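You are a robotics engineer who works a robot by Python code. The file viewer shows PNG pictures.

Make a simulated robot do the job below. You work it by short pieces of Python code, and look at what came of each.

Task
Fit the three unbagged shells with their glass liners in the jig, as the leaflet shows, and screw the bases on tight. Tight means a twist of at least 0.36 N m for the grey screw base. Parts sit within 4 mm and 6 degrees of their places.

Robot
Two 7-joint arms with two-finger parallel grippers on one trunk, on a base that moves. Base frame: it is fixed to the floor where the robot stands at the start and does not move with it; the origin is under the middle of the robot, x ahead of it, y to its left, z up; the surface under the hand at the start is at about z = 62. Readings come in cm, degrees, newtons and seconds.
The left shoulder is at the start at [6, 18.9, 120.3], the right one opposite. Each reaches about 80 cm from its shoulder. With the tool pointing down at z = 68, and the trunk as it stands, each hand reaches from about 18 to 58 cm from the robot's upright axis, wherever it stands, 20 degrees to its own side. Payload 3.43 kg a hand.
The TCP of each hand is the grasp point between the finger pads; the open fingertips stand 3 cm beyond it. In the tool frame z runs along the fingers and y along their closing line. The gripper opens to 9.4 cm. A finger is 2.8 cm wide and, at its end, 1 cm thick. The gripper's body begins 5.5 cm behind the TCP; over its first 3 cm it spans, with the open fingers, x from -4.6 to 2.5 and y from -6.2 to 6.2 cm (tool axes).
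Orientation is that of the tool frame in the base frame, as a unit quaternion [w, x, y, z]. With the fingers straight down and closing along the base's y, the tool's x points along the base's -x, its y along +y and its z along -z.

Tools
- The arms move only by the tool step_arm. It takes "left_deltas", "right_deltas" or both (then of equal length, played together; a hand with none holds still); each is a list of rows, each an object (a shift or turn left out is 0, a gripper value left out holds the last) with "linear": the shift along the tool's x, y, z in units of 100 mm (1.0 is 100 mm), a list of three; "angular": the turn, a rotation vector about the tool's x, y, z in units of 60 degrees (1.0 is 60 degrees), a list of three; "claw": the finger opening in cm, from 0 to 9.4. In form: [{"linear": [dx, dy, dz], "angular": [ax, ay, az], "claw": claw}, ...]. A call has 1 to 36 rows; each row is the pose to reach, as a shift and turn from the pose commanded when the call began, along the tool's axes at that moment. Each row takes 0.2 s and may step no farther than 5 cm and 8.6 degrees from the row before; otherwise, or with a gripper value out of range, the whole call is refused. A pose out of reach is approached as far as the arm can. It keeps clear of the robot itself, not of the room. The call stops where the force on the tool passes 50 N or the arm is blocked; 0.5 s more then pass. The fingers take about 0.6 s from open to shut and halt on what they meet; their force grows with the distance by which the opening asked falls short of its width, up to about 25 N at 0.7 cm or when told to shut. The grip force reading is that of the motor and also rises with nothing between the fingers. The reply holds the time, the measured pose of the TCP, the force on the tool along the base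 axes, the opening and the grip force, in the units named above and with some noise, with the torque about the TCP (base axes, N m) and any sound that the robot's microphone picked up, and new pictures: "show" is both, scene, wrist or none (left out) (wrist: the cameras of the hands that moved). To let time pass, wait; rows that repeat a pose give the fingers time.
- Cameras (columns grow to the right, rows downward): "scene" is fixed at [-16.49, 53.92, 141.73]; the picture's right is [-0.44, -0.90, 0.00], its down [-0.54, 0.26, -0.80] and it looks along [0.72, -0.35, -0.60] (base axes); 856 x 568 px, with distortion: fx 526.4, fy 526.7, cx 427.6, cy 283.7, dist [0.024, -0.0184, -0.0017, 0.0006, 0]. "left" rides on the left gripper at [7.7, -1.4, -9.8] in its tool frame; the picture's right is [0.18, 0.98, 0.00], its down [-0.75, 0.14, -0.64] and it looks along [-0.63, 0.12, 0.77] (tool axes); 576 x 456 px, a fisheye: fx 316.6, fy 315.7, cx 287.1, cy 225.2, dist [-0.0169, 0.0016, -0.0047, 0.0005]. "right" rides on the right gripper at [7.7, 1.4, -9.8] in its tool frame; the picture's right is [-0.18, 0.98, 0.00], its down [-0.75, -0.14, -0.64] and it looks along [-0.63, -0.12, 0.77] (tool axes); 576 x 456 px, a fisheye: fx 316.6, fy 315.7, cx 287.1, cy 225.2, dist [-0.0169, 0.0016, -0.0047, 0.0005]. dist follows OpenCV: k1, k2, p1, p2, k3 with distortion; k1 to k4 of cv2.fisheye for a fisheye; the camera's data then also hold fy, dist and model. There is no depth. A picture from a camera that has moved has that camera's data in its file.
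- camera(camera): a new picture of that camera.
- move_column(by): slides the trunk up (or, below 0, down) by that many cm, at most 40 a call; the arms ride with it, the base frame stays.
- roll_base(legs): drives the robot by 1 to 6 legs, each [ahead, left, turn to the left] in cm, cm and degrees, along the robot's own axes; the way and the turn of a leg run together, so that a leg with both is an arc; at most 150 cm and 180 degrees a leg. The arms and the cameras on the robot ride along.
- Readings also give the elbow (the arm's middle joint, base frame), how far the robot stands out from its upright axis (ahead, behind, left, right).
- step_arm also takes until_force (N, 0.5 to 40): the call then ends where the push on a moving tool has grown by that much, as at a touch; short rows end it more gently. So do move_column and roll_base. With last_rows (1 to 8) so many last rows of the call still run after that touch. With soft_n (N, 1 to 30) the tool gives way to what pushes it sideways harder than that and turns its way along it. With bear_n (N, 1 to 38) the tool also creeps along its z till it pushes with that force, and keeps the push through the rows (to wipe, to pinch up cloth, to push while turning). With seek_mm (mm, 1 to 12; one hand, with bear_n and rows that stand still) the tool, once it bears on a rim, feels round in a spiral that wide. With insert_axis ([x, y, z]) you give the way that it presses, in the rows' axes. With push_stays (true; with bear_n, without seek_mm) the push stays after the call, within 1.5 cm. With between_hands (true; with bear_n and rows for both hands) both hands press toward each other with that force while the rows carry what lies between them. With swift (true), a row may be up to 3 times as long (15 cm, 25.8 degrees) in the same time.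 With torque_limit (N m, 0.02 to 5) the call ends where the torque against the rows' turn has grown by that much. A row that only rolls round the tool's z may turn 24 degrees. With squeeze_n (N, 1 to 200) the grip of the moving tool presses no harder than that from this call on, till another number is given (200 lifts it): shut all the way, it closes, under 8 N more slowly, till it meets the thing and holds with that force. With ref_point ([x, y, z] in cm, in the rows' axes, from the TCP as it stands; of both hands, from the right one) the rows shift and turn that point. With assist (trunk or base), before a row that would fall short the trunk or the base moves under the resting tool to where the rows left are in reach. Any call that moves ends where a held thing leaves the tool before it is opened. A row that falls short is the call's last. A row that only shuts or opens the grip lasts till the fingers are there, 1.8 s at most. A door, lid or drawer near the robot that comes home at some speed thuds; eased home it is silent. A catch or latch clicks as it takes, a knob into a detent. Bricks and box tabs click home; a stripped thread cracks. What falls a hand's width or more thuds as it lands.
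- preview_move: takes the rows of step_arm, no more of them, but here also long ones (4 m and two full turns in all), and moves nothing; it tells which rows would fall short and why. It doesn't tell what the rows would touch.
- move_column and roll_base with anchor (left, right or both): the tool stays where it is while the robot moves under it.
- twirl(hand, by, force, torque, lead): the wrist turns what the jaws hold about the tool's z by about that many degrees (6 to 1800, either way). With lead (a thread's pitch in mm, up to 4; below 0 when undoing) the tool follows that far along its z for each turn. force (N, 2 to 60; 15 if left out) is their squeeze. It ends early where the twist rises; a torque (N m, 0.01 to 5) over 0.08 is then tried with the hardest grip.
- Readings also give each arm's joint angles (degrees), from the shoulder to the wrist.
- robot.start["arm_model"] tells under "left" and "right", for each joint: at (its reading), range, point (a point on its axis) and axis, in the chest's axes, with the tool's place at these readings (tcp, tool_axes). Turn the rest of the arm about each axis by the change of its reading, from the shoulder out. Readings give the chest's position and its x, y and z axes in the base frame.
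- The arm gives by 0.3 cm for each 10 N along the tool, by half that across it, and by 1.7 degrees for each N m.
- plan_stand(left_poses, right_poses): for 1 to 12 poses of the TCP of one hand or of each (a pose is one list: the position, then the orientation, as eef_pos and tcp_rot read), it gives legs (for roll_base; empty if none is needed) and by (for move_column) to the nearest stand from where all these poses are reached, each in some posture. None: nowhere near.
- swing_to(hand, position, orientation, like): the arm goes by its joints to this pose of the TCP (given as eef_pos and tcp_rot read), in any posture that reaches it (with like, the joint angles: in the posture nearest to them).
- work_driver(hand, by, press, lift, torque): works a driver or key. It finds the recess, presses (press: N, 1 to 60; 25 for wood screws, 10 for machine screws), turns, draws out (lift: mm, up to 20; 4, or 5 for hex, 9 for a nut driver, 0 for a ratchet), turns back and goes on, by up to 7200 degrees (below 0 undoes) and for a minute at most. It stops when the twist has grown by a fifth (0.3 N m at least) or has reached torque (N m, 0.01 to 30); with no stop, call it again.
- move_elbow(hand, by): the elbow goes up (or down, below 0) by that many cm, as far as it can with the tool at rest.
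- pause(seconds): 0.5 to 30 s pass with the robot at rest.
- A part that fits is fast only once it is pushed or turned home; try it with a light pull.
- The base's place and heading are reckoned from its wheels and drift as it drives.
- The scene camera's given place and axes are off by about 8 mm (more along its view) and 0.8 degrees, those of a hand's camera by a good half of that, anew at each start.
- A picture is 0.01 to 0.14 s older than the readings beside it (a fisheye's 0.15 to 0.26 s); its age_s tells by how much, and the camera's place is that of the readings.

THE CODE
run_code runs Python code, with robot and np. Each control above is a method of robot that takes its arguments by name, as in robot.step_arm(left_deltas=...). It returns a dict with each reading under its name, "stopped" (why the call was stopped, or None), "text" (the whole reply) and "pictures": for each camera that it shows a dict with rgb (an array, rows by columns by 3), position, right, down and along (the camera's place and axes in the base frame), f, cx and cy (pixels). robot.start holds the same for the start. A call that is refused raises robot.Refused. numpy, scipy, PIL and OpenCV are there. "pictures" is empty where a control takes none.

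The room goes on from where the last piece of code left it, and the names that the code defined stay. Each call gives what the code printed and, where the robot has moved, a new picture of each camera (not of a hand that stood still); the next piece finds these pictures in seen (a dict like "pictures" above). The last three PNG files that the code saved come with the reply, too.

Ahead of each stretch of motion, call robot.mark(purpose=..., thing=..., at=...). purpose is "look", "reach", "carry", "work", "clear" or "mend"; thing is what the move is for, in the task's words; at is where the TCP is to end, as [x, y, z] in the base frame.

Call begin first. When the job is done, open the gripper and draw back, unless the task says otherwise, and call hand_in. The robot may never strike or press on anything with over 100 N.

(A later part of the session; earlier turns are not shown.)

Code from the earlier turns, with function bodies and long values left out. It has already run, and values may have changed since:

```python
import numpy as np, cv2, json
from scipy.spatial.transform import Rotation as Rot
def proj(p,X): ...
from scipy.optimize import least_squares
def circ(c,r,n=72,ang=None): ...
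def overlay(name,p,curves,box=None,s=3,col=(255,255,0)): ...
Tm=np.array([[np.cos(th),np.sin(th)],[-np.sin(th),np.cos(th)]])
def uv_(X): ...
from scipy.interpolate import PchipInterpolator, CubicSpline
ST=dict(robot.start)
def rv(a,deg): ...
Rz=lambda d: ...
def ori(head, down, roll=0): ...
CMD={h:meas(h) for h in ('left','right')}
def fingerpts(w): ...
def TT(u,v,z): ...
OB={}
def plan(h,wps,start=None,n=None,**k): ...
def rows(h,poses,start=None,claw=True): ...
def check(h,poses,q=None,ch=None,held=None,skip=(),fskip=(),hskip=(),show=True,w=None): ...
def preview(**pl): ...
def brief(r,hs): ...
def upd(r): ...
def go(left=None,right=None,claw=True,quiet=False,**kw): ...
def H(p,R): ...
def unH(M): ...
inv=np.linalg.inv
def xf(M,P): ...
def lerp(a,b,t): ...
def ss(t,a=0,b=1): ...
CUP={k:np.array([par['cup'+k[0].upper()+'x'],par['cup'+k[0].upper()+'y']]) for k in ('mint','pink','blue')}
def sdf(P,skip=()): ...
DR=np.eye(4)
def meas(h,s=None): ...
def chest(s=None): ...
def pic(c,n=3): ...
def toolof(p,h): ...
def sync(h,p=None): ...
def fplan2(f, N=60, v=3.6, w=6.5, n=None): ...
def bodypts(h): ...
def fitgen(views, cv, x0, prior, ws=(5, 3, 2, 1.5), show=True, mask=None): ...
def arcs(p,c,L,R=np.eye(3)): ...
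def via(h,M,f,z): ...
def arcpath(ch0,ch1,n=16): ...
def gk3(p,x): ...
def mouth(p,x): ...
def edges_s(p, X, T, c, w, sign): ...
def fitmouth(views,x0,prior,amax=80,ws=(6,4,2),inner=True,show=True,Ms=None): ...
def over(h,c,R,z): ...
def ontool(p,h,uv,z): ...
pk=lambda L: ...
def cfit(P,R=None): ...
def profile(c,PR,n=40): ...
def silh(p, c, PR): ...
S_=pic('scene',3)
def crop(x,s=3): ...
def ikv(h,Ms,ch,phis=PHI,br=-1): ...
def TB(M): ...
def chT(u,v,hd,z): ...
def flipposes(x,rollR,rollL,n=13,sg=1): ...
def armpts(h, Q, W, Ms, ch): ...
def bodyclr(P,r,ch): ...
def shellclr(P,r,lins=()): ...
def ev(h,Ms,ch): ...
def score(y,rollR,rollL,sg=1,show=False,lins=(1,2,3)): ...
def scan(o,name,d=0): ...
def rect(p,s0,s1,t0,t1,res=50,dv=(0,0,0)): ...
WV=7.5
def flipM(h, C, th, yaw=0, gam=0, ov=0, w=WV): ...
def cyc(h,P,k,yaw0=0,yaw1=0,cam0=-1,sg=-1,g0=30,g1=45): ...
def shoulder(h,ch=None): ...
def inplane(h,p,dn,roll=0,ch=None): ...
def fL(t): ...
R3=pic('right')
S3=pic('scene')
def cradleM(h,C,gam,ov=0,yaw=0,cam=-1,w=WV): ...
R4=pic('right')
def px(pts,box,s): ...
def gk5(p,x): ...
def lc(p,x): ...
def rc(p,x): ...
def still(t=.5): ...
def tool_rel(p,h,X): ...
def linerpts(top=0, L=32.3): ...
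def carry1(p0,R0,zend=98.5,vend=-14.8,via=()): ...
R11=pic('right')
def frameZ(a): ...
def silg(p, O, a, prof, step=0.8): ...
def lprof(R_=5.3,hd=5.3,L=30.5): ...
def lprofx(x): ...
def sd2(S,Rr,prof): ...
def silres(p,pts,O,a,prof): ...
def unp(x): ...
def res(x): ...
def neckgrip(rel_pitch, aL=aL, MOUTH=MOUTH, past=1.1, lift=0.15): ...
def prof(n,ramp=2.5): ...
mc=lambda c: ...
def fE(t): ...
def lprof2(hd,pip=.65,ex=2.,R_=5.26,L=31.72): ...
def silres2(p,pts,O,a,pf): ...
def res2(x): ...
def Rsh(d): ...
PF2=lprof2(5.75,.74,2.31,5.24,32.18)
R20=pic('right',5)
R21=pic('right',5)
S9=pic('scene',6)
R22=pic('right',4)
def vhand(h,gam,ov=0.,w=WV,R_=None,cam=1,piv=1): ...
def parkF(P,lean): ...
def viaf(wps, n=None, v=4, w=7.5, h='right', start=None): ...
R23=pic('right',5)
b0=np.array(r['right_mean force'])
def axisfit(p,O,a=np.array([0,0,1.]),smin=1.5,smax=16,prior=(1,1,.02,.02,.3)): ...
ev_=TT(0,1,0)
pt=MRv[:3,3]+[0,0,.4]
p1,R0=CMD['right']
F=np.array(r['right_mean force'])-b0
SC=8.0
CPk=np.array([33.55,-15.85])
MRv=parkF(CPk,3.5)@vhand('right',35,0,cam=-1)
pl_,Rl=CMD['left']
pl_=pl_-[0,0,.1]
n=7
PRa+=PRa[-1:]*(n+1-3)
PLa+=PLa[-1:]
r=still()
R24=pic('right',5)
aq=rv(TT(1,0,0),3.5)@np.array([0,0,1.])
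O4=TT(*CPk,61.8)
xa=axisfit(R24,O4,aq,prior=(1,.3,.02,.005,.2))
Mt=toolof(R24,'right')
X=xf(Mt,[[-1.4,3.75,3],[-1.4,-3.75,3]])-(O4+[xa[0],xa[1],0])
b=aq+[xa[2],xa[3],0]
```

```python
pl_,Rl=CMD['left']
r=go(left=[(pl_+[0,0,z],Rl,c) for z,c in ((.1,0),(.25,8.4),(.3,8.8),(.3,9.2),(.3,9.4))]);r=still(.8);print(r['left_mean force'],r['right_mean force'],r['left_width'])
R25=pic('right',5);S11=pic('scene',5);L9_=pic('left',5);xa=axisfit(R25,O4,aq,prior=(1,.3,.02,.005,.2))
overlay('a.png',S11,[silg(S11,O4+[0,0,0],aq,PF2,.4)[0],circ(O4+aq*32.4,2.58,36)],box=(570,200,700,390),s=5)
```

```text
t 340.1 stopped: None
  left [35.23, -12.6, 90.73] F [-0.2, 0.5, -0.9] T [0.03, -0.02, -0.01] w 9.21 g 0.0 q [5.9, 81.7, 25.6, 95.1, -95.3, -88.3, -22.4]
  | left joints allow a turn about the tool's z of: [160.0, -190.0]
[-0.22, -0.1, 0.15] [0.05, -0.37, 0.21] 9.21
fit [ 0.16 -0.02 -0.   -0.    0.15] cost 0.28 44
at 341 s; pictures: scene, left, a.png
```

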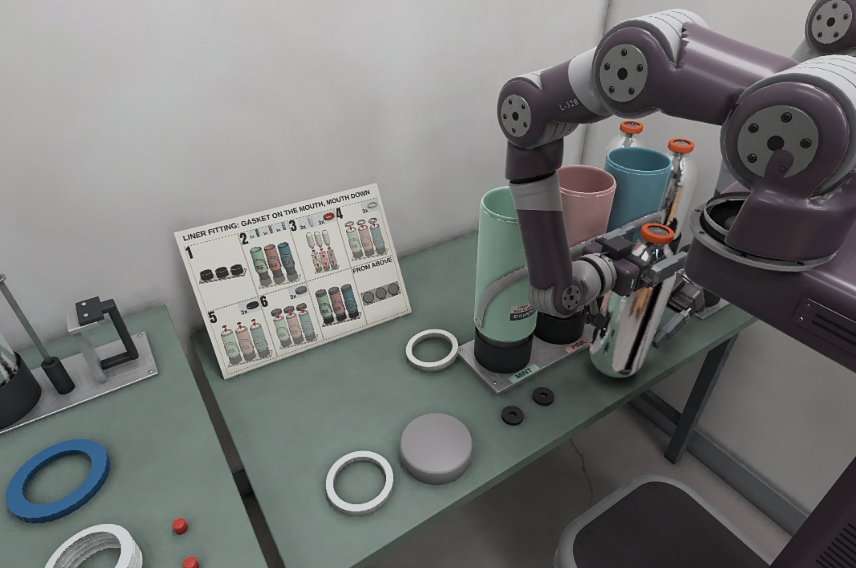

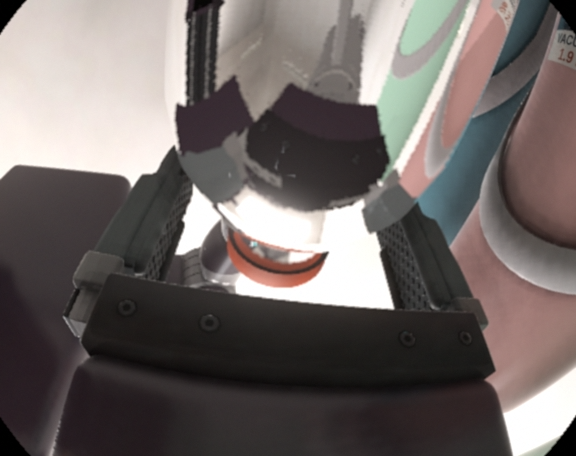

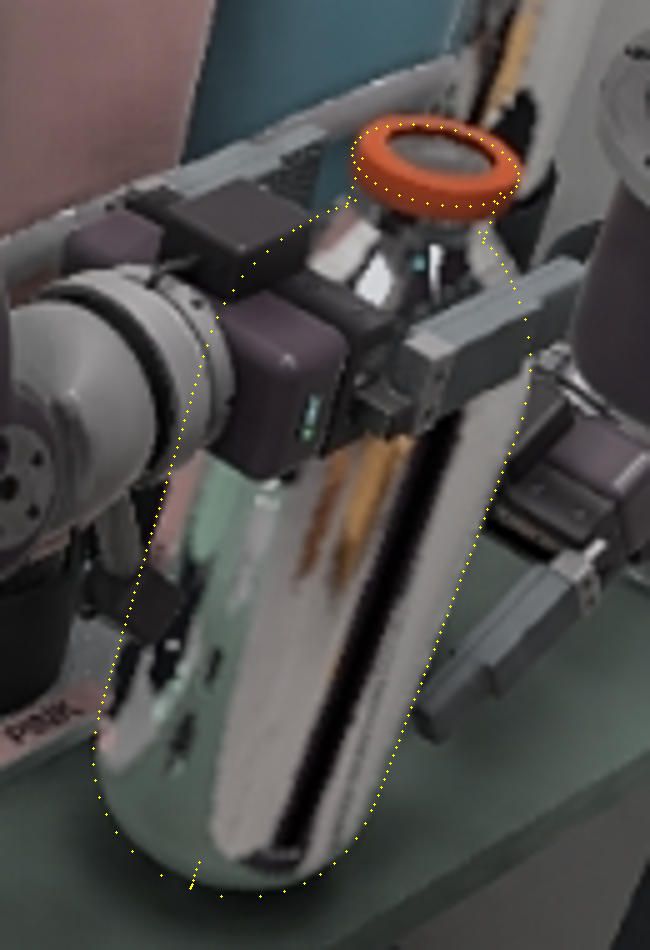

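```python
CPk=np.array([33.6,-15.87]);FP=parkF(CPk,3.6);pl_,Rl=CMD['left']
MLp=FP@vhand('left',35,-.7,cam=-1);MLh=FP@H([0,0,9],np.eye(3))@vhand('left',18,-1.8,cam=-1)
PLa=plan('left',[(pl_+ev_*4.2,Rl,9.2),(pl_+ev_*6.3-[0,0,2.5],ori(6.5-90,6),8.8),(*unH(MLh),7.5),(*unH(MLp),7.5)],v=3.2)
def gap(h,poses,O,a):
    out=[]
    for p,R,c in poses:
        X=xf(H(p,R),np.vstack([fingerpts(c),bodypts(h)]))-O;S=X@a;out.append(sd2(S-PF2[0,0],np.linalg.norm(X-S[:,None]*a,axis=1),PF2-[PF2[0,0],0]).min())
    return np.round(out,1)
print(gap('left',PLa,TT(*CPk,61.8),FP[:3,2]));check('left',PLa,skip=('park',));preview(left=PLa)
```

```text
[0.4 0.6 1.2 1.5 1.5 1.5 1.3 1.  0.7 0.5]
left n 10 ikerr 0.00 qend [ 12.  92.  25.  81. -88. -50. -23.] qmin [   8.   81.   24.   81. -107.  -88.  -23.] qmax [ 22.  92.  25.  95. -88. -50. -18.] 
    [(('body', 'mintJ'), (1.9, 5)), (('fing', 'pinkJ'), (2.4, 0)), (('fing', 'mintJ'), (2.8, 4)), (('arm', 'mintJ'), (2.9, 0)), (('body', 'pinkJ'), (3.8, 0))]
every row is in reach
at 341 s; pictures: scene
```

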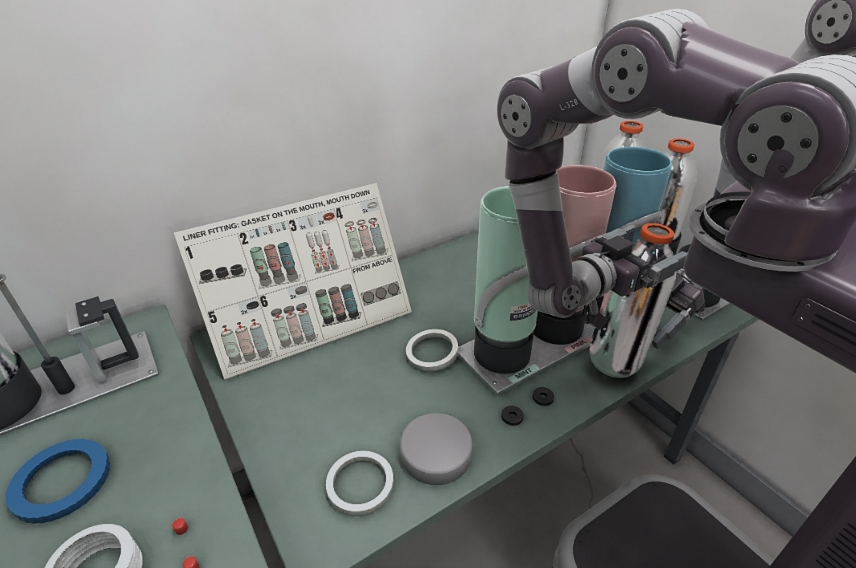

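```python
MLp=FP@vhand('left',35,-1.1,cam=-1)
PLa=plan('left',[(pl_+ev_*4.2,Rl,9.2),(pl_+ev_*6.5-[0,0,2.5],ori(6.5-90,6),8.8),(*unH(MLh),7.5),(*unH(MLp),7.5)],v=2.8)
r=go(left=PLa);r=still();print(r['left_mean force'],r['right_mean force'],r['chest position'])
L10_=pic('left',5);R26=pic('right',5);aq=FP[:3,2];O4=TT(*CPk,61.9)
def tipgap(p,h,O,a,xa,w=7.5,sx=-1.4):
    b=a+[xa[2],xa[3],0];b/=np.linalg.norm(b);X=xf(toolof(p,h),[[sx,w/2,3],[sx,-w/2,3]])-(O+[xa[0],xa[1],xa[4]]);return (X@b).round(2),(np.linalg.norm(X-np.outer(X@b,b),axis=1)-5.24).round(2)
for p,h in ((L10_,'left'),(R26,'right')):
    xa=axisfit(p,O4,aq,prior=(1,.3,.02,.005,.2));print(h,tipgap(p,h,O4,aq,xa),(toolof(p,h)[:3,3]-meas(h)[0]).round(2),(meas(h)[0]-CMD[h][0]).round(2))
overlay('a.png',L10_,[silg(L10_,O4,aq,PF2,.3)[0]],box=(130,0,450,330),s=3)
```

```text
t 343.5 stopped: None
  left [34.82, -4.94, 72.15] F [-0.1, -0.6, -0.2] T [-0.01, 0.02, 0.02] w 7.48 g 0.0 q [13.6, 91.1, 26.5, 80.0, -88.7, -49.4, -23.2]
  | left joints allow a turn about the tool's z of: [180.0, -200.0]
[-0.16, 0.2, -0.02] [-0.04, -0.34, -0.33] [6.85, -16.07, 122.72]
fit [-0.1  -0.47  0.01 -0.   -0.36] cost 0.60 48
left (array([9.79, 9.69]), array([1.36, 1.17])) [-0.04 -0.06  0.24] [ 0.17  0.09 -0.28]
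fit [ 0.11  0.01 -0.    0.    0.02] cost 0.35 43
right (array([9.61, 9.55]), array([0.07, 0.02])) [ 0.25 -0.25  0.02] [-0.07  0.17  0.08]
at 344 s; pictures: scene, left, a.png
```

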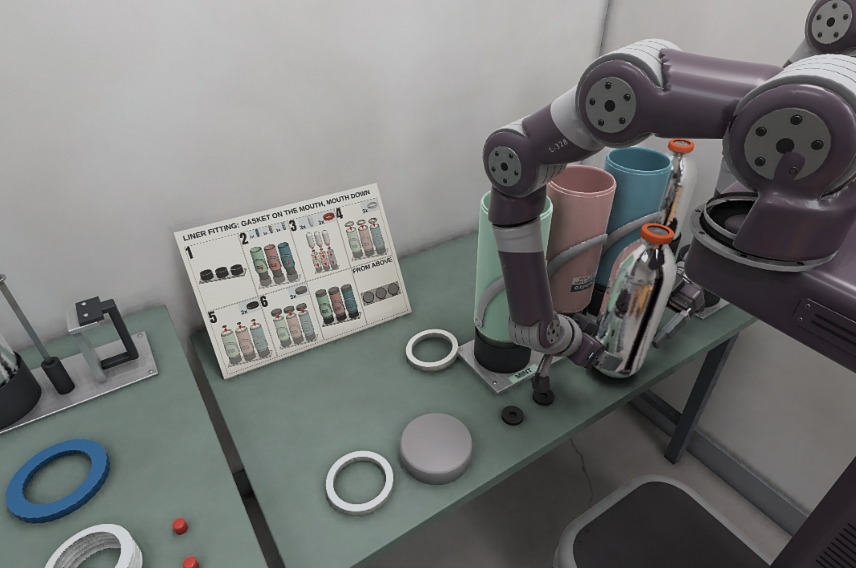

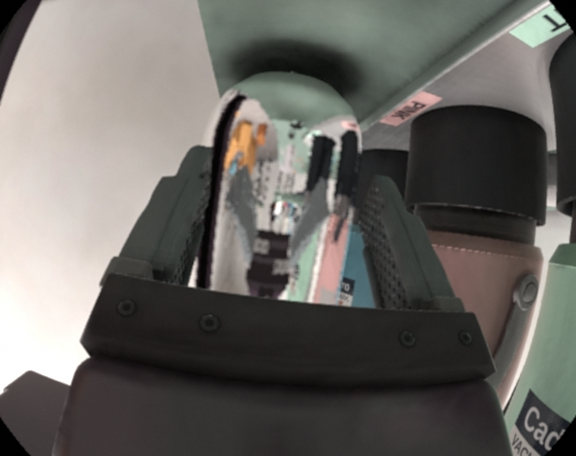

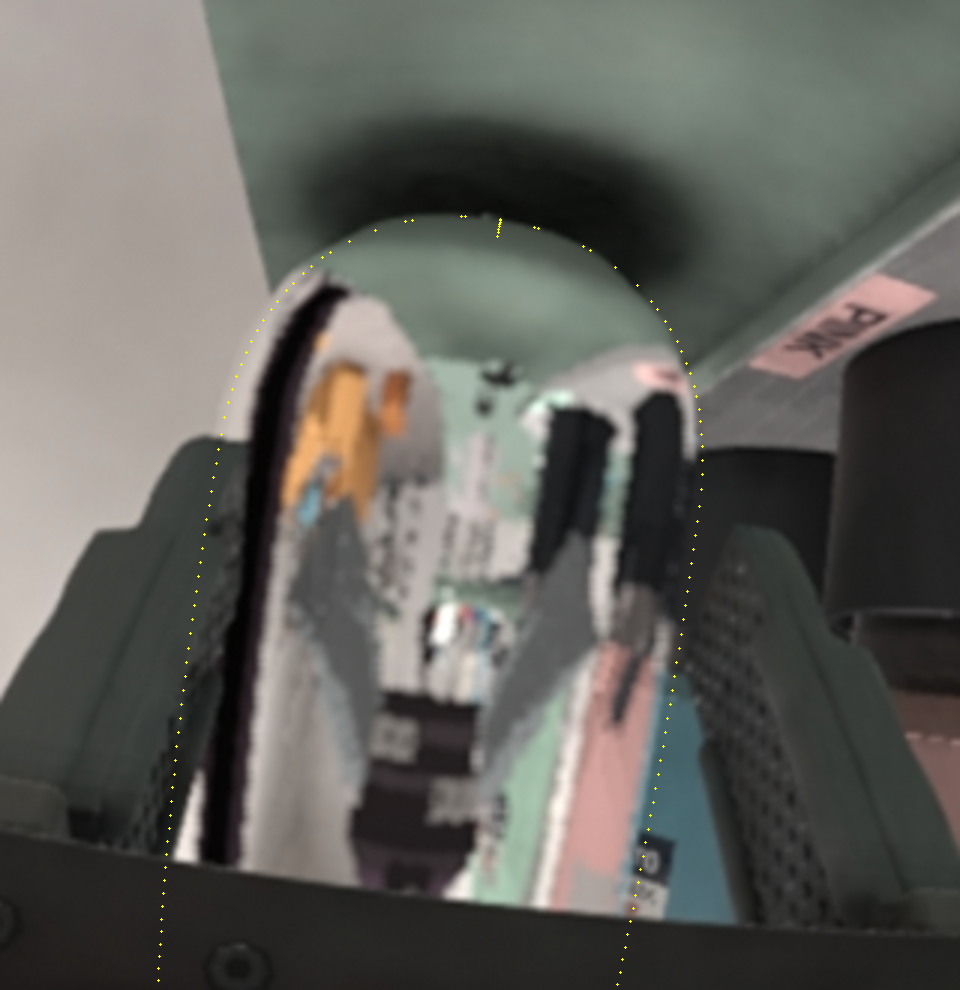

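```python
def rimcv(p,x): return arcs(p,x[:3],[(5.85,0,'f',80),(5.65,0,'n',70)])
def rimmask(p,u):
    if p['model']=='fisheye':
        m=(u[:,1]<280)&(np.abs(u[:,0]-288)>165)|((u[:,1]<150));return m|((u[:,0]<90)|(u[:,0]>500))
    return np.ones(len(u),bool)
RIM={}
for k in CUP:
    V=[S3]+({'blue':[R20,R21,R22],'pink':[],'mint':[R3,R4 if False else R3]}[k])
    if k=='pink': V=[S_,S9]
    if k=='mint': V=[S_,R3,R11]
    if k=='blue': V=[S_,R20,R21,R22]
    for p in V:
        x=fitgen([p],rimcv,[*CUP[k],98.1],[1,1,.01],mask=rimmask,show=False,ws=(4,2.5,1.5));print(k,p['model'],(x[:2]-CUP[k]).round(2))
overlay('a.png',S_,[circ(np.r_[CUP[k],98.1],5.85,60) for k in CUP],box=(465,135,685,235),s=7)
overlay('b.png',R20,[circ(np.r_[CUP[k],98.1],5.85,90) for k in CUP],box=(0,150,300,330),s=5)
```

```text
mint radial [-0.47  0.2 ]
mint fisheye [-0.13  0.58]
mint fisheye [0.37 0.22]
pink radial [ 0.23 -0.51]
pink radial [-0.13 -0.4 ]
blue radial [ 0.51 -1.18]
blue fisheye [ 0.16 -0.18]
blue fisheye [-0.3   0.35]
blue fisheye [-0.48  0.32]
at 344 s; pictures: a.png, b.png
```

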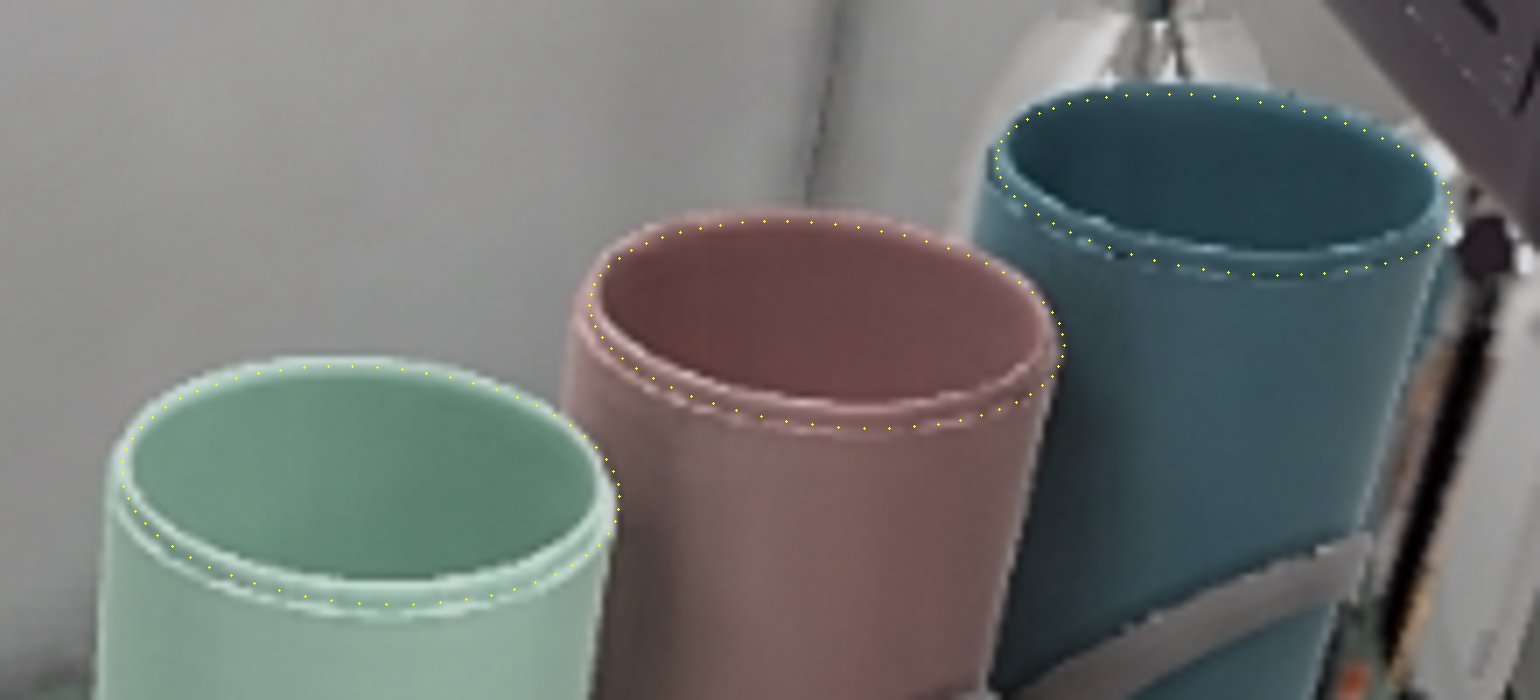

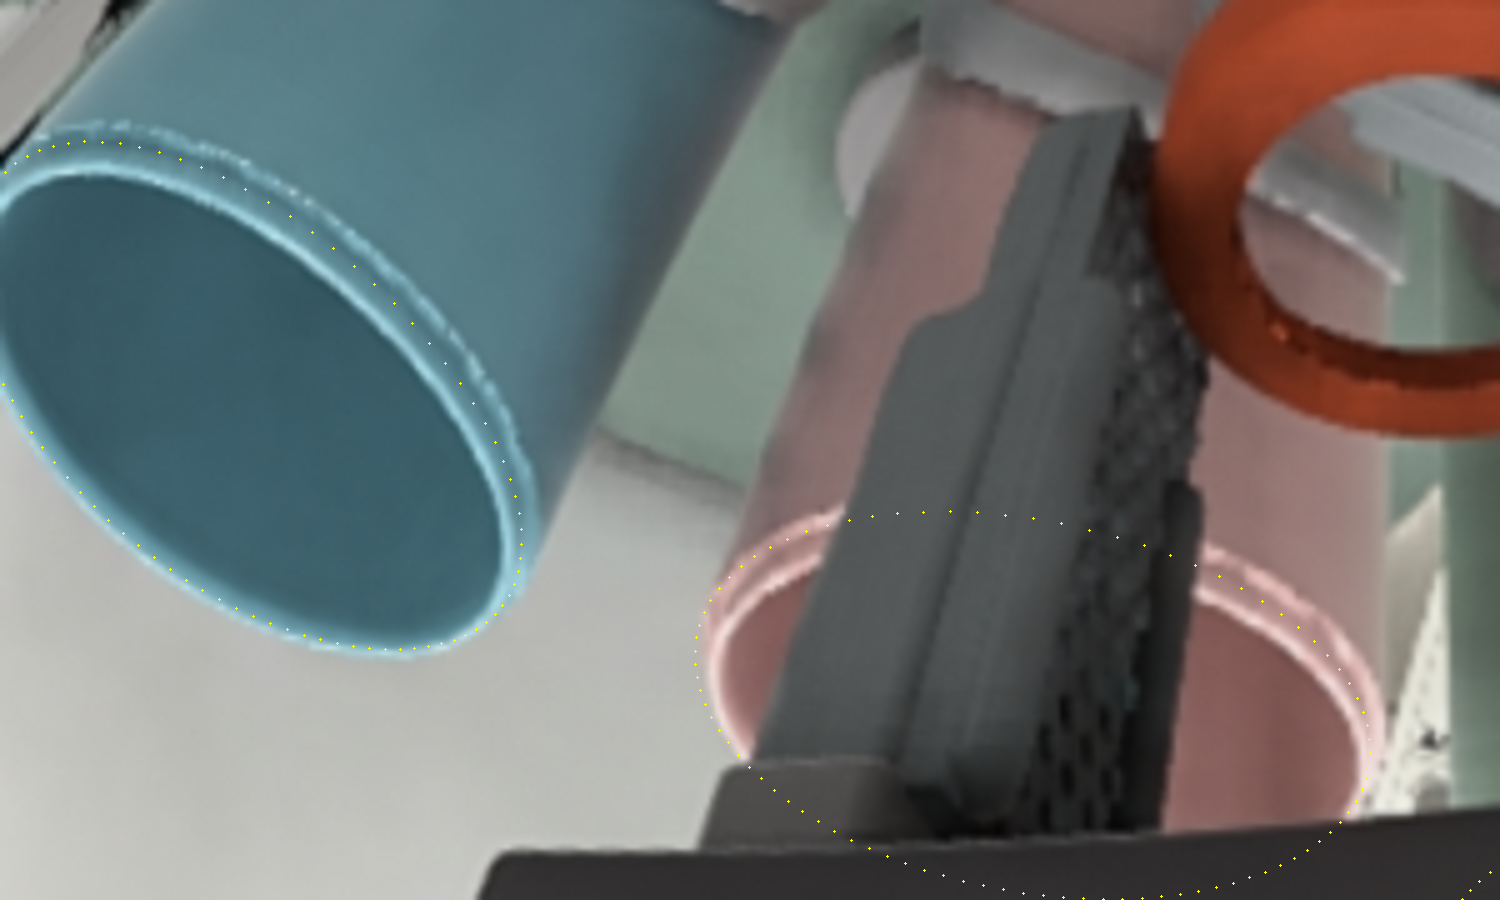

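```python
bx=(465,135);sc=7
SP={'mint':px([(118,470),(160,400),(250,366),(360,360),(470,380),(560,430),(606,500),(580,550),(490,580),(380,585),(260,568),(160,528)],bx,sc),
'pink':px([(583,300),(620,245),(700,217),(800,213),(920,232),(1010,280),(1050,340),(1020,382),(940,404),(850,409),(740,396),(640,358)],bx,sc),
'blue':px([(995,158),(1030,112),(1110,90),(1200,88),(1310,105),(1400,145),(1445,200),(1410,240),(1330,257),(1240,256),(1130,236),(1040,202)],bx,sc)}
RP={'blue':px([(30,182),(100,168),(200,192),(300,250),(400,345),(480,460),(512,560),(480,630),(400,654),(300,635),(180,575),(70,478),(10,385)],(0,150),5),
'pink':px([(815,562),(750,597),(718,650),(722,710),(745,755),(1200,592),(1280,630),(1350,700),(1368,760),(1360,810)],(0,150),5)}
def rimres(x):
    z,R_=x[:2];out=[];Sx=dict(S_);Sx['position']=S_['position']+x[8]*S_['right']+x[9]*S_['down']
    for i,k in enumerate(('mint','pink','blue')):
        c=x[2+2*i:4+2*i]
        for p,pts in ((Sx,SP[k]),(R20,RP.get(k))):
            if pts is None: continue
            U=proj(p,circ(np.r_[c,z],R_,720));out.append(np.linalg.norm(U[None]-pts[:,None],axis=2).min(1)/.4)
        out.append((c-CUP[k])/.4)
    return np.r_[np.concatenate(out),(x[8]+.1)/.2,(x[9]-.25)/.2]
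s=least_squares(rimres,np.r_[98.4,5.7,CUP['mint'],CUP['pink'],CUP['blue'],-.1,.25],diff_step=None,x_scale=.1,method='trf',loss='soft_l1',jac='3-point');print(s.x.round(2),s.cost)
for i,k in enumerate(('mint','pink','blue')): RIM[k]=s.x[2+2*i:4+2*i].copy();print(k,(RIM[k]-CUP[k]).round(2),uv_(RIM[k]))
print((toolof(R20,'right')[:3,3]).round(2),xf(DR,[[35.1,-12.9,103.63]]).round(2))
```

```text
[ 98.2    5.68  48.5    5.47  50.28  -9.51  52.01 -24.56  -0.11   0.18] 35.606387521136526
mint [0.06 0.33] [48.8 -0.1]
pink [0.15 0.29] [ 48.9 -15.1]
blue [0.2 0.1] [ 48.9 -30.3]
[ 35.1  -12.39 103.59] [[ 34.93 -12.47 103.63]]
at 344 s; pictures: none, as the robot has not moved
```

```python
OV=1.15
def ovg(g): return OV-.34*np.sin(np.radians(g))**2
def hands(F,g,cam,ov=None): return [(*unH(F@vhand(h,g,ovg(g) if ov is None else ov,cam=cam)),WV) for h in ('left','right')]
def flipfun(P,lean,c,yaw,zh=124.5):
    C0=(inv(TB(np.eye(4)))@parkF(P,lean))[:3,3]
    ts=[0,.12,.3,.45,.62,.8,1];zs=[C0[2],C0[2]+7,92,106,114,121.5,zh];ws=[0,0,0,.12,.7,1,1]
    fz=PchipInterpolator(ts,zs);fw=PchipInterpolator(ts,ws)
    def F(t):
        w=float(fw(t));th=-180*np.interp(t,[.44,1],[0,1]) if False else -180*float(PchipInterpolator([0,.42,.55,.9,1],[0,0,.14,.88,1])(t))
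        return TB(H(np.r_[lerp(C0[:2],c,w),fz(t)],Rz(yaw*ss(t,.4,.9))@rv([0,1,0],th)@rv([1,0,0],lean*(1-ss(t,.02,.2)))))
    return F,(lambda t:hands(F(t),35*(1-ss(t,.03,.3)),-1))
def insfun(c,yaw,z0=124.5,z1=97.9,g1=45,tilt=(0,0),c1=None):
    # z: height of the cradle frame; contact corner is 1.4 higher
    c1=c if c1 is None else c1
    def F(t): return TB(H(np.r_[lerp(c,c1,t),z0+(z1-z0)*t],Rz(yaw)@rv([1,0,0],tilt[0])@rv([0,1,0],tilt[1])))
    return F,(lambda t:hands(F(t),g1*ss((z0+(z1-z0)*t-112)/(99.5-112)),1))
LPT=linerpts(0,32.4)*[1,1,-1]+[0,0,32.4-SC]
def clr2(F,f,ts,skip=(),inv_=False):
    for k,h in enumerate(('left','right')):
        check(h,[f(t)[k] for t in ts],skip=skip,q=QS.get(h));QS[h]=check(h,[f(t)[k] for t in ts],skip=skip,q=QS.get(h),show=False)
    worst={}
    for t in ts:
        X=xf(F(t),LPT*([1,-1,-1] if inv_ else 1))
        for k,d in sdf(X,skip).items(): worst[k]=min(worst.get(k,(99,)),(round(float(d.min()),1),round(t,2)))
        worst['robot']=min(worst.get('robot',(99,)),(round(float(bodyclr(X,0,chest()).min()),1),round(t,2)))
    print('   liner',sorted(worst.items(),key=lambda a:a[1])[:5])
OB.pop('park',None);cP=np.array([48.8,-15.15]);QS={}
Ff,ff=flipfun(CPk,3.6,cP,2);Fi,fi=insfun(cP,2)
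clr2(Ff,ff,np.linspace(0,1,45));clr2(Fi,fi,np.linspace(0,1,15),inv_=True)
PLa,PRa=fplan2(ff,v=3.0,w=6.0);print(len(PLa))
A_,B_=fplan2(fi,v=3,w=6);sync('left');sync('right')
print(robot.preview_move(left_deltas=rows('left',PLa[2::3][:13]),right_deltas=rows('right',PRa[2::3][:13]))['text'])
```

```text
left n 45 ikerr 0.02 qend [  13.   25.   22.  100.  -99.  -96. -148.] qmin [   8.   25.   18.   80. -107.  -96. -148.] qmax [ 18.  91.  29. 118. -83. -51. -14.] 
    [(('arm', 'mintJ'), (1.8, 0)), (('body', 'mintJ'), (1.9, 0)), (('fing', 'pinkJ'), (3.3, 2)), (('fing', 'mintJ'), (3.7, 8)), (('body', 'pinkJ'), (4.6, 0))]
right n 45 ikerr 0.02 qend [   8.   -1.   80.   49.  -96.  -98. -128.] qmin [   8.   -1.   62.   39. -106.  -98. -128.] qmax [ 16.  84.  80.  85. -96. -58.  -0.] 
    [(('body', 'blueJ'), (1.9, 17)), (('fing', 'blueJ'), (3.0, 9)), (('body', 'cupB'), (3.9, 0)), (('fing', 'pinkJ'), (4.0, 6)), (('arm', 'blueJ'), (4.1, 0))]
   liner [('table', (-0.6, np.float64(0.0))), ('pinkJ', (1.7, np.float64(0.93))), ('cupP', (4.0, np.float64(0.0))), ('robot', (5.6, np.float64(0.73))), ('mintJ', (6.3, np.float64(1.0)))]
left n 15 ikerr 0.00 qend [   5.   36.   28.   96. -111.  -49. -154.] qmin [   5.   25.   22.   92. -112.  -96. -163.] qmax [  13.   43.   29.  100.  -99.  -49. -148.] 
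    [(('fing', 'pinkJ'), (-0.2, 14)), (('fing', 'mintJ'), (2.6, 14)), (('body', 'mintJ'), (2.9, 14)), (('arm', 'mintJ'), (7.0, 14)), (('body', 'pinkJ'), (7.2, 14))]
right n 15 ikerr 0.00 qend [  -0.   12.   84.   44. -124.  -58. -130.] qmin [  -0.   -1.   80.   39. -125.  -98. -143.] qmax [   8.   20.   84.   49.  -96.  -58. -128.] 
    [(('fing', 'pinkJ'), (-0.5, 14)), (('body', 'blueJ'), (2.9, 14)), (('fing', 'blueJ'), (2.9, 14)), (('body', 'pinkJ'), (6.8, 14)), (('arm', 'blueJ'), (7.0, 14))]
   liner [('pinkJ', (-4.6, np.float64(0.64))), ('mintJ', (2.5, np.float64(0.79))), ('blueJ', (3.0, np.float64(0.79))), ('cupP', (3.5, np.float64(1.0))), ('cupM', (7.3, np.float64(1.0)))]
45
every row is in reach
at 344 s; pictures: scene
```

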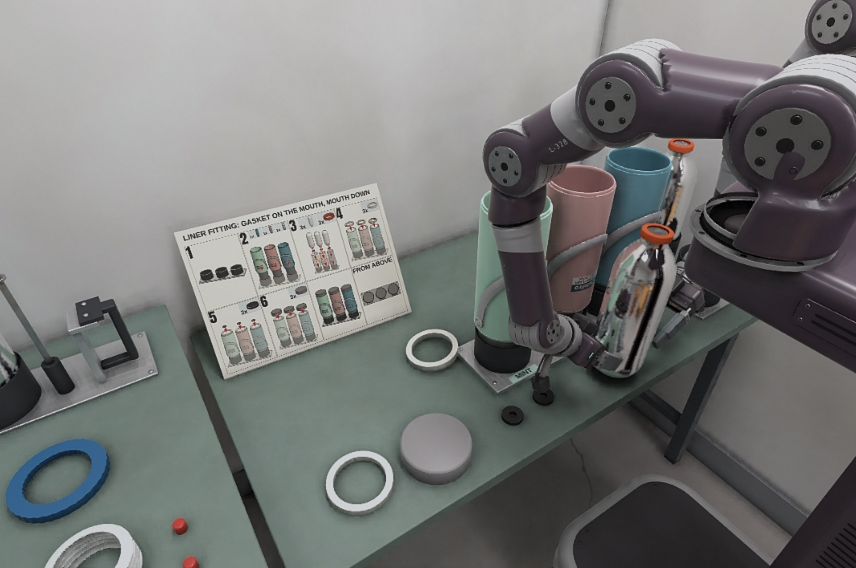

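```python
def flipfun(P,lean,c,yaw,zh=125.5):
    C0=(inv(TB(np.eye(4)))@parkF(P,lean))[:3,3]
    ts=[0,.12,.3,.45,.62,.8,1];zs=[C0[2],C0[2]+7,92,106,115,123.3,zh];ws=[0,0,0,.12,.7,1,1]
    fz=PchipInterpolator(ts,zs);fw=PchipInterpolator(ts,ws);fth=PchipInterpolator([0,.42,.55,.9,1],[0,0,.14,.88,1])
    def F(t): return TB(H(np.r_[lerp(C0[:2],c,float(fw(t))),fz(t)],Rz(yaw*ss(t,.4,.9))@rv([0,1,0],-180*float(fth(t)))@rv([1,0,0],lean*(1-ss(t,.02,.2)))))
    return F,(lambda t:hands(F(t),35*(1-ss(t,.03,.3)),-1))
def rowsU(h,poses):
    rr=rows(h,poses);prev=np.zeros(3)
    for r_ in rr:
        a=np.array(r_['angular'])*60;n=np.linalg.norm(a)
        if n>1e-6:
            b=a-360*a/n
            if np.linalg.norm(b-prev)<np.linalg.norm(a-prev): a=b
        prev=a;r_['angular']=[float(x) for x in a/60]
    return rr
Ff,ff=flipfun(CPk,3.6,cP,2);Fi,fi=insfun(cP,2,z0=125.5)
W=[ff(t) for t in np.linspace(0,1,24)]+[fi(t) for t in np.linspace(0,1,11)[1:]]
print(robot.preview_move(left_deltas=rowsU('left',[w[0] for w in W]),right_deltas=rowsU('right',[w[1] for w in W]))['text'])
QS={};clr2(Ff,ff,np.linspace(0,1,45))
```

```text
every row is in reach
left n 45 ikerr 0.02 qend [  13.   24.   21.  101.  -99.  -96. -147.] qmin [   8.   24.   16.   80. -107.  -96. -147.] qmax [ 18.  91.  29. 118. -83. -51. -14.] 
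    [(('arm', 'mintJ'), (1.8, 0)), (('body', 'mintJ'), (1.9, 0)), (('fing', 'pinkJ'), (3.3, 2)), (('fing', 'mintJ'), (3.7, 8)), (('body', 'pinkJ'), (4.6, 0))]
right n 45 ikerr 0.02 qend [   8.   -2.   79.   50.  -96.  -98. -127.] qmin [   8.   -2.   62.   39. -106.  -98. -127.] qmax [ 16.  84.  79.  85. -96. -58.  -0.] 
    [(('body', 'blueJ'), (1.9, 17)), (('fing', 'blueJ'), (3.0, 9)), (('body', 'cupB'), (3.9, 0)), (('fing', 'pinkJ'), (4.0, 6)), (('arm', 'blueJ'), (4.1, 0))]
   liner [('table', (-0.6, np.float64(0.0))), ('pinkJ', (2.8, np.float64(0.41))), ('cupP', (4.0, np.float64(0.0))), ('robot', (5.8, np.float64(0.73))), ('mintJ', (6.6, np.float64(1.0)))]
at 344 s; pictures: scene
```

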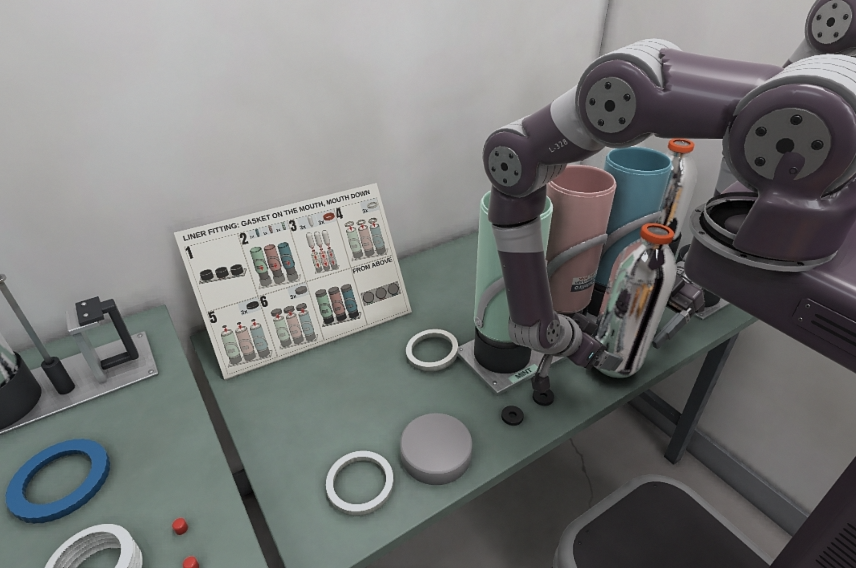

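```python
sync('left');sync('right');FP=parkF(CPk,3.6)
def sq(ovl,ovr): return [(*unH(FP@vhand('left',35,ovl,cam=-1)),WV),(*unH(FP@vhand('right',35,ovr,cam=-1)),WV)]
W=[sq(a_,b_) for a_,b_ in ((-.7,0),(-.3,0),(0,0),(.2,.2),(.45,.45),(.7,.7),(.92,.92),(1.04,1.04),(1.04,1.04),(1.04,1.04),(1.04,1.04))]
r=go(left=[w[0] for w in W],right=[w[1] for w in W],claw=False)
def forces(r):
    for h in ('left','right'):
        F=np.array(r[h+'_mean force']);T=np.array(r[h+'_torque']);print(h,'F uvz',np.r_[Tm@F[:2],F[2]].round(1),'T',np.r_[Tm@T[:2],T[2]].round(2),'w',r[h+'_width'],'g',r[h+'_grasp_force'],'dev',np.r_[Tm@(meas(h)[0]-CMD[h][0])[:2],(meas(h)[0]-CMD[h][0])[2]].round(2))
forces(r)
```

```text
t 346.3 stopped: None
  left [34.93, -6.51, 72.6] F [-1.6, 22.2, 1.2] T [0.15, -0.03, 0.07] w 7.83 g 10.2 q [9.6, 89.6, 27.8, 81.0, -83.6, -50.2, -24.3]
  right [36.22, -19.58, 71.29] F [1.4, -22.5, -0.3] T [-0.27, -0.01, -0.04] w 7.77 g 10.2 q [11.8, 83.5, 61.9, 38.9, -99.0, -57.4, -5.2]
  | left joints allow a turn about the tool's z of: [180.0, -200.0]
  | right joints allow a turn about the tool's z of: [190.0, -180.0]
left F uvz [ 0.2 22.1  0.7] T [ 0.15 -0.05  0.07] w 7.83 g 10.2 dev [0.14 0.64 0.28]
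right F uvz [ -0.7 -22.7   0.2] T [-0.27  0.02 -0.04] w 7.77 g 10.2 dev [ 0.16 -0.73 -0.29]
at 346 s; pictures: scene, left
```

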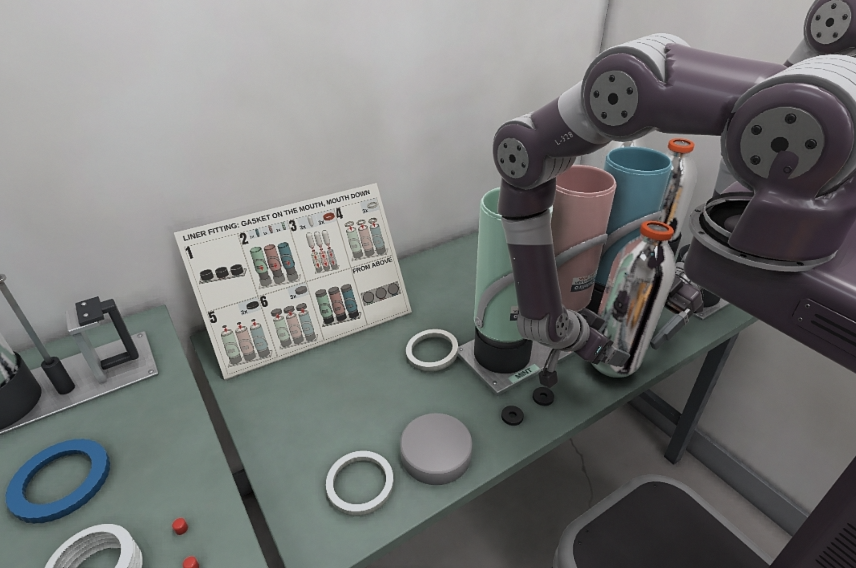

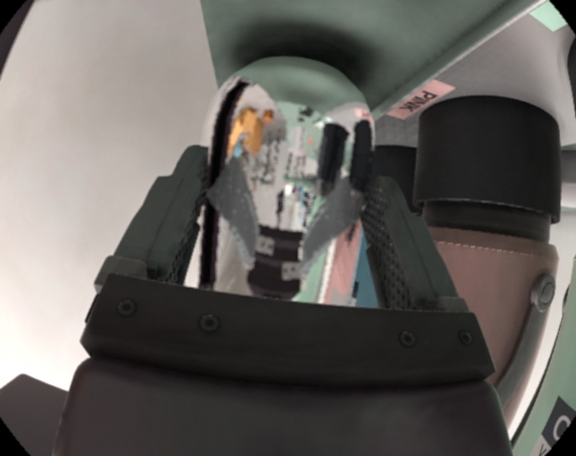

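```python
OV=1.22;C0=(inv(TB(np.eye(4)))@FP)[:3,3]
def FA(t): return TB(H(C0+[0,0,(77.5-C0[2])*t],rv([1,0,0],3.6*(1-ss(t,.05,.7)))))
fa=lambda t:hands(FA(t),35*(1-np.clip((t-.05)/.95,0,1)),-1)
QS={};clr2(FA,fa,np.linspace(0,1,12))
PLa,PRa=fplan2(fa,v=2,w=5)
robot.mark(purpose='carry',thing='glass liner 1 into the pink shell',at=[*map(float,RIM['pink']),100])
r=go(left=PLa,right=PRa,claw=False);r=still();forces(r)
S12=pic('scene',5);L11_=pic('left',5);R27=pic('right',5);Fq=FA(1);Oq=xf(Fq,[[0,0,-SC-.1]])[0];aq=Fq[:3,2]
overlay('a.png',S12,[silg(S12,Oq,aq,PF2,.4)[0],circ(Oq+aq*32.4,2.58,36)],box=(570,170,710,380),s=5)
overlay('b.png',R27,[silg(R27,Oq,aq,PF2,.3)[0]],s=2)
```

```text
left n 12 ikerr 0.01 qend [  18.  111.   17.   62. -108.  -87.  -10.] qmin [   8.   91.   17.   62. -108.  -87.  -23.] qmax [ 18. 111.  27.  80. -83. -51. -10.] 
    [(('arm', 'mintJ'), (1.7, 0)), (('body', 'mintJ'), (1.9, 0)), (('fing', 'pinkJ'), (3.3, 2)), (('fing', 'mintJ'), (3.7, 4)), (('body', 'pinkJ'), (4.6, 0))]
right n 12 ikerr 0.01 qend [  16.  100.   50.   31. -106.  -90.   -1.] qmin [  10.   83.   50.   31. -106.  -90.   -5.] qmax [ 16. 100.  62.  39. -98. -58.  -1.] 
    [(('body', 'blueJ'), (1.9, 11)), (('fing', 'blueJ'), (3.0, 7)), (('body', 'cupB'), (4.0, 0)), (('fing', 'pinkJ'), (4.0, 11)), (('arm', 'blueJ'), (4.1, 0))]
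   liner [('table', (-0.6, np.float64(0.0))), ('pinkJ', (2.9, np.float64(0.0))), ('cupP', (4.0, np.float64(0.0))), ('blueJ', (7.8, np.float64(0.0))), ('cupB', (9.7, np.float64(0.0)))]
t 348.7 stopped: None
  left [34.89, -6.64, 77.73] F [-1.6, 23.8, -2.7] T [0.17, 0.0, -0.12] w 7.95 g 15.9 q [19.9, 109.3, 17.6, 62.8, -109.7, -86.0, -9.5]
  right [36.17, -19.11, 77.49] F [1.8, -24.2, -1.6] T [0.01, 0.03, 0.11] w 7.94 g 14.2 q [17.9, 100.4, 48.4, 31.6, -108.2, -90.0, -0.6]
  | left joints allow a turn about the tool's z of: [170.0, -180.0]
  | right joints allow a turn about the tool's z of: [180.0, -180.0]
left F uvz [ 0.6 24.6 -3.1] T [ 0.17  0.   -0.05] w 7.95 g 15.7 dev [0.08 0.82 0.23]
right F uvz [ -0.6 -24.6  -1.2] T [0.01 0.04 0.12] w 7.93 g 13.7 dev [ 0.15 -0.81 -0.01]
at 349 s; pictures: scene, right, left, a.png, b.png
```

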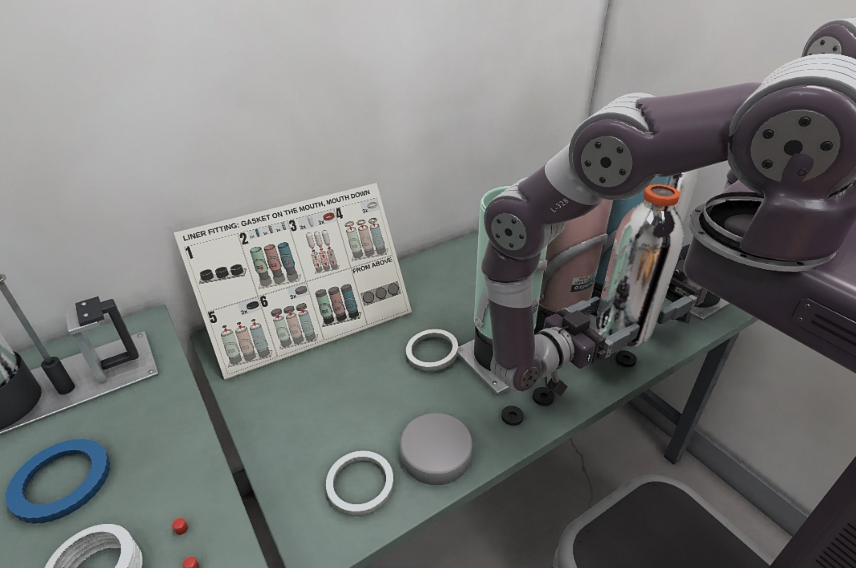

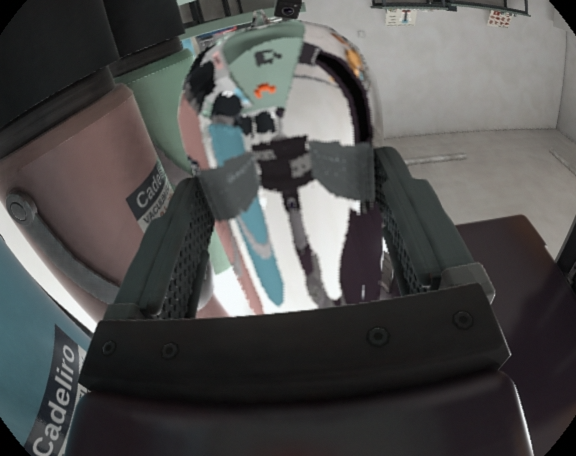

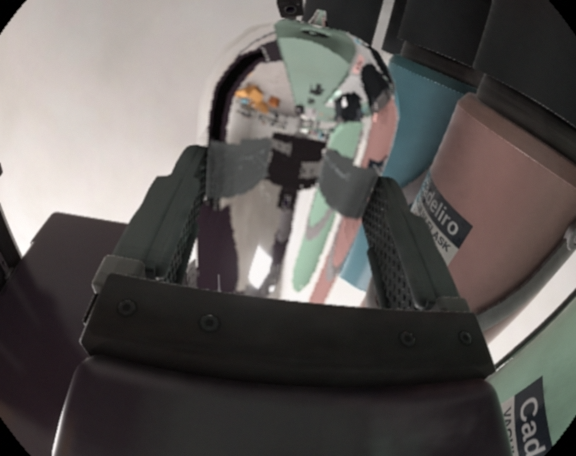

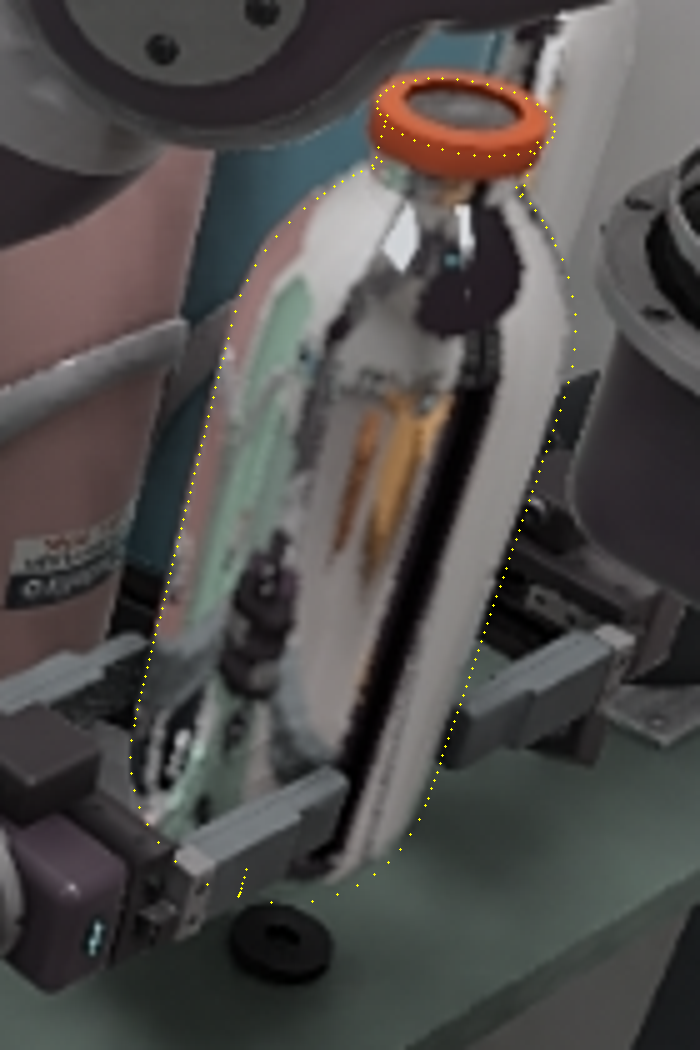

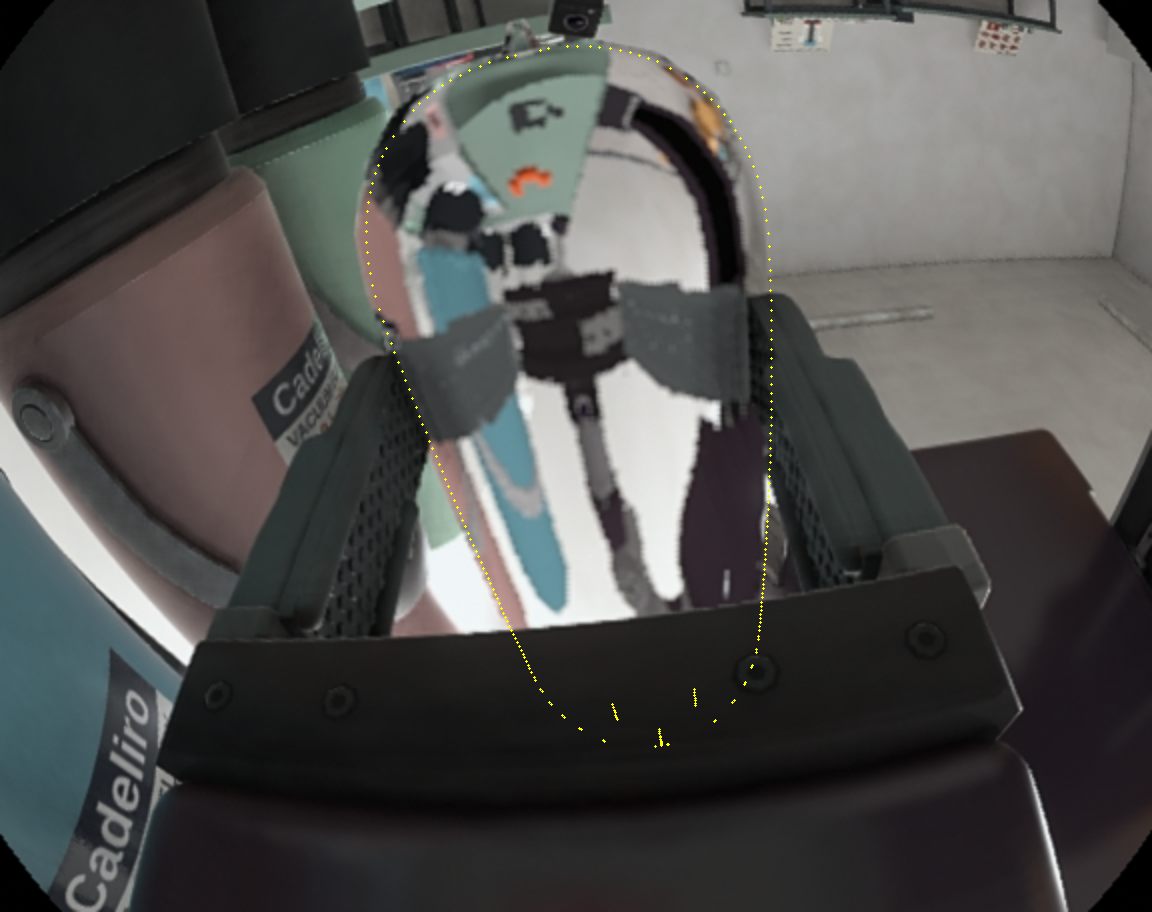

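```python
def flip3(P,c,yaw,z0=77.5,zh=125.5,yaw0=0):
    ts=[0,.2,.33,.52,.76,1];zs=[z0,97,107,115.5,123.3,zh];ws=[0,0,.14,.72,1,1]
    fz=PchipInterpolator(ts,zs);fw=PchipInterpolator(ts,ws);fth=PchipInterpolator([0,.2,.36,.9,1],[0,0,.13,.89,1])
    def F(t): return TB(H(np.r_[lerp(P,c,float(fw(t))),fz(t)],Rz(lerp(yaw0,yaw,ss(t,.3,.9)))@rv([0,1,0],-180*float(fth(t)))))
    return F,(lambda t:hands(F(t),0,-1))
def go2(PL,PR,**kw):
    r=robot.step_arm(left_deltas=[{k:v for k,v in a.items() if k!='claw'} for a in rowsU('left',PL)],right_deltas=[{k:v for k,v in a.items() if k!='claw'} for a in rowsU('right',PR)],**kw);upd(r)
    if r['stopped'] is None: CMD['left']=PL[-1][:2];CMD['right']=PR[-1][:2]
    brief(r,('left','right'));return r
Ff,ff=flip3(C0[:2],cP,2);QS={};clr2(Ff,ff,np.linspace(0,1,45))
PLa,PRa=fplan2(ff,v=3.6,w=7.0);print(len(PLa))
def steps(h,P):
    RR=Rot.from_matrix([CMD[h][1]]+[a[1] for a in P]);X=np.array([CMD[h][0]]+[a[0] for a in P]);return np.degrees((RR[1:]*RR[:-1].inv()).magnitude()).max().round(1),np.linalg.norm(np.diff(X,axis=0),axis=1).max().round(1)
print(steps('left',PLa),steps('right',PRa))
print(robot.preview_move(left_deltas=rowsU('left',PLa[:36]),right_deltas=rowsU('right',PRa[:36]))['text'])
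```

```text
left n 45 ikerr 0.02 qend [  13.   23.   23.  100.  -99.  -96. -146.] qmin [  13.   23.   18.   62. -108.  -96. -146.] qmax [ 18. 110.  29. 117. -99. -84.  -9.] 
    [(('body', 'mintJ'), (1.8, 16)), (('fing', 'pinkJ'), (3.4, 0)), (('fing', 'mintJ'), (3.9, 0)), (('arm', 'mintJ'), (4.0, 0)), (('body', 'table'), (4.6, 0))]
right n 45 ikerr 0.02 qend [   8.   -2.   77.   52.  -96.  -98. -128.] qmin [   8.   -2.   49.   32. -106.  -98. -128.] qmax [ 16. 100.  77.  85. -96. -88.  -1.] 
    [(('body', 'blueJ'), (1.7, 16)), (('fing', 'blueJ'), (3.1, 0)), (('fing', 'pinkJ'), (4.0, 5)), (('arm', 'rack1'), (4.2, 0)), (('arm', 'blueJ'), (4.4, 1))]
   liner [('pinkJ', (2.8, np.float64(0.27))), ('cupP', (5.3, np.float64(0.0))), ('robot', (5.3, np.float64(0.64))), ('mintJ', (6.6, np.float64(1.0))), ('table', (6.9, np.float64(0.0)))]
34
(np.float64(7.0), np.float64(3.6)) (np.float64(7.0), np.float64(3.6))
every row is in reach
at 349 s; pictures: scene
```

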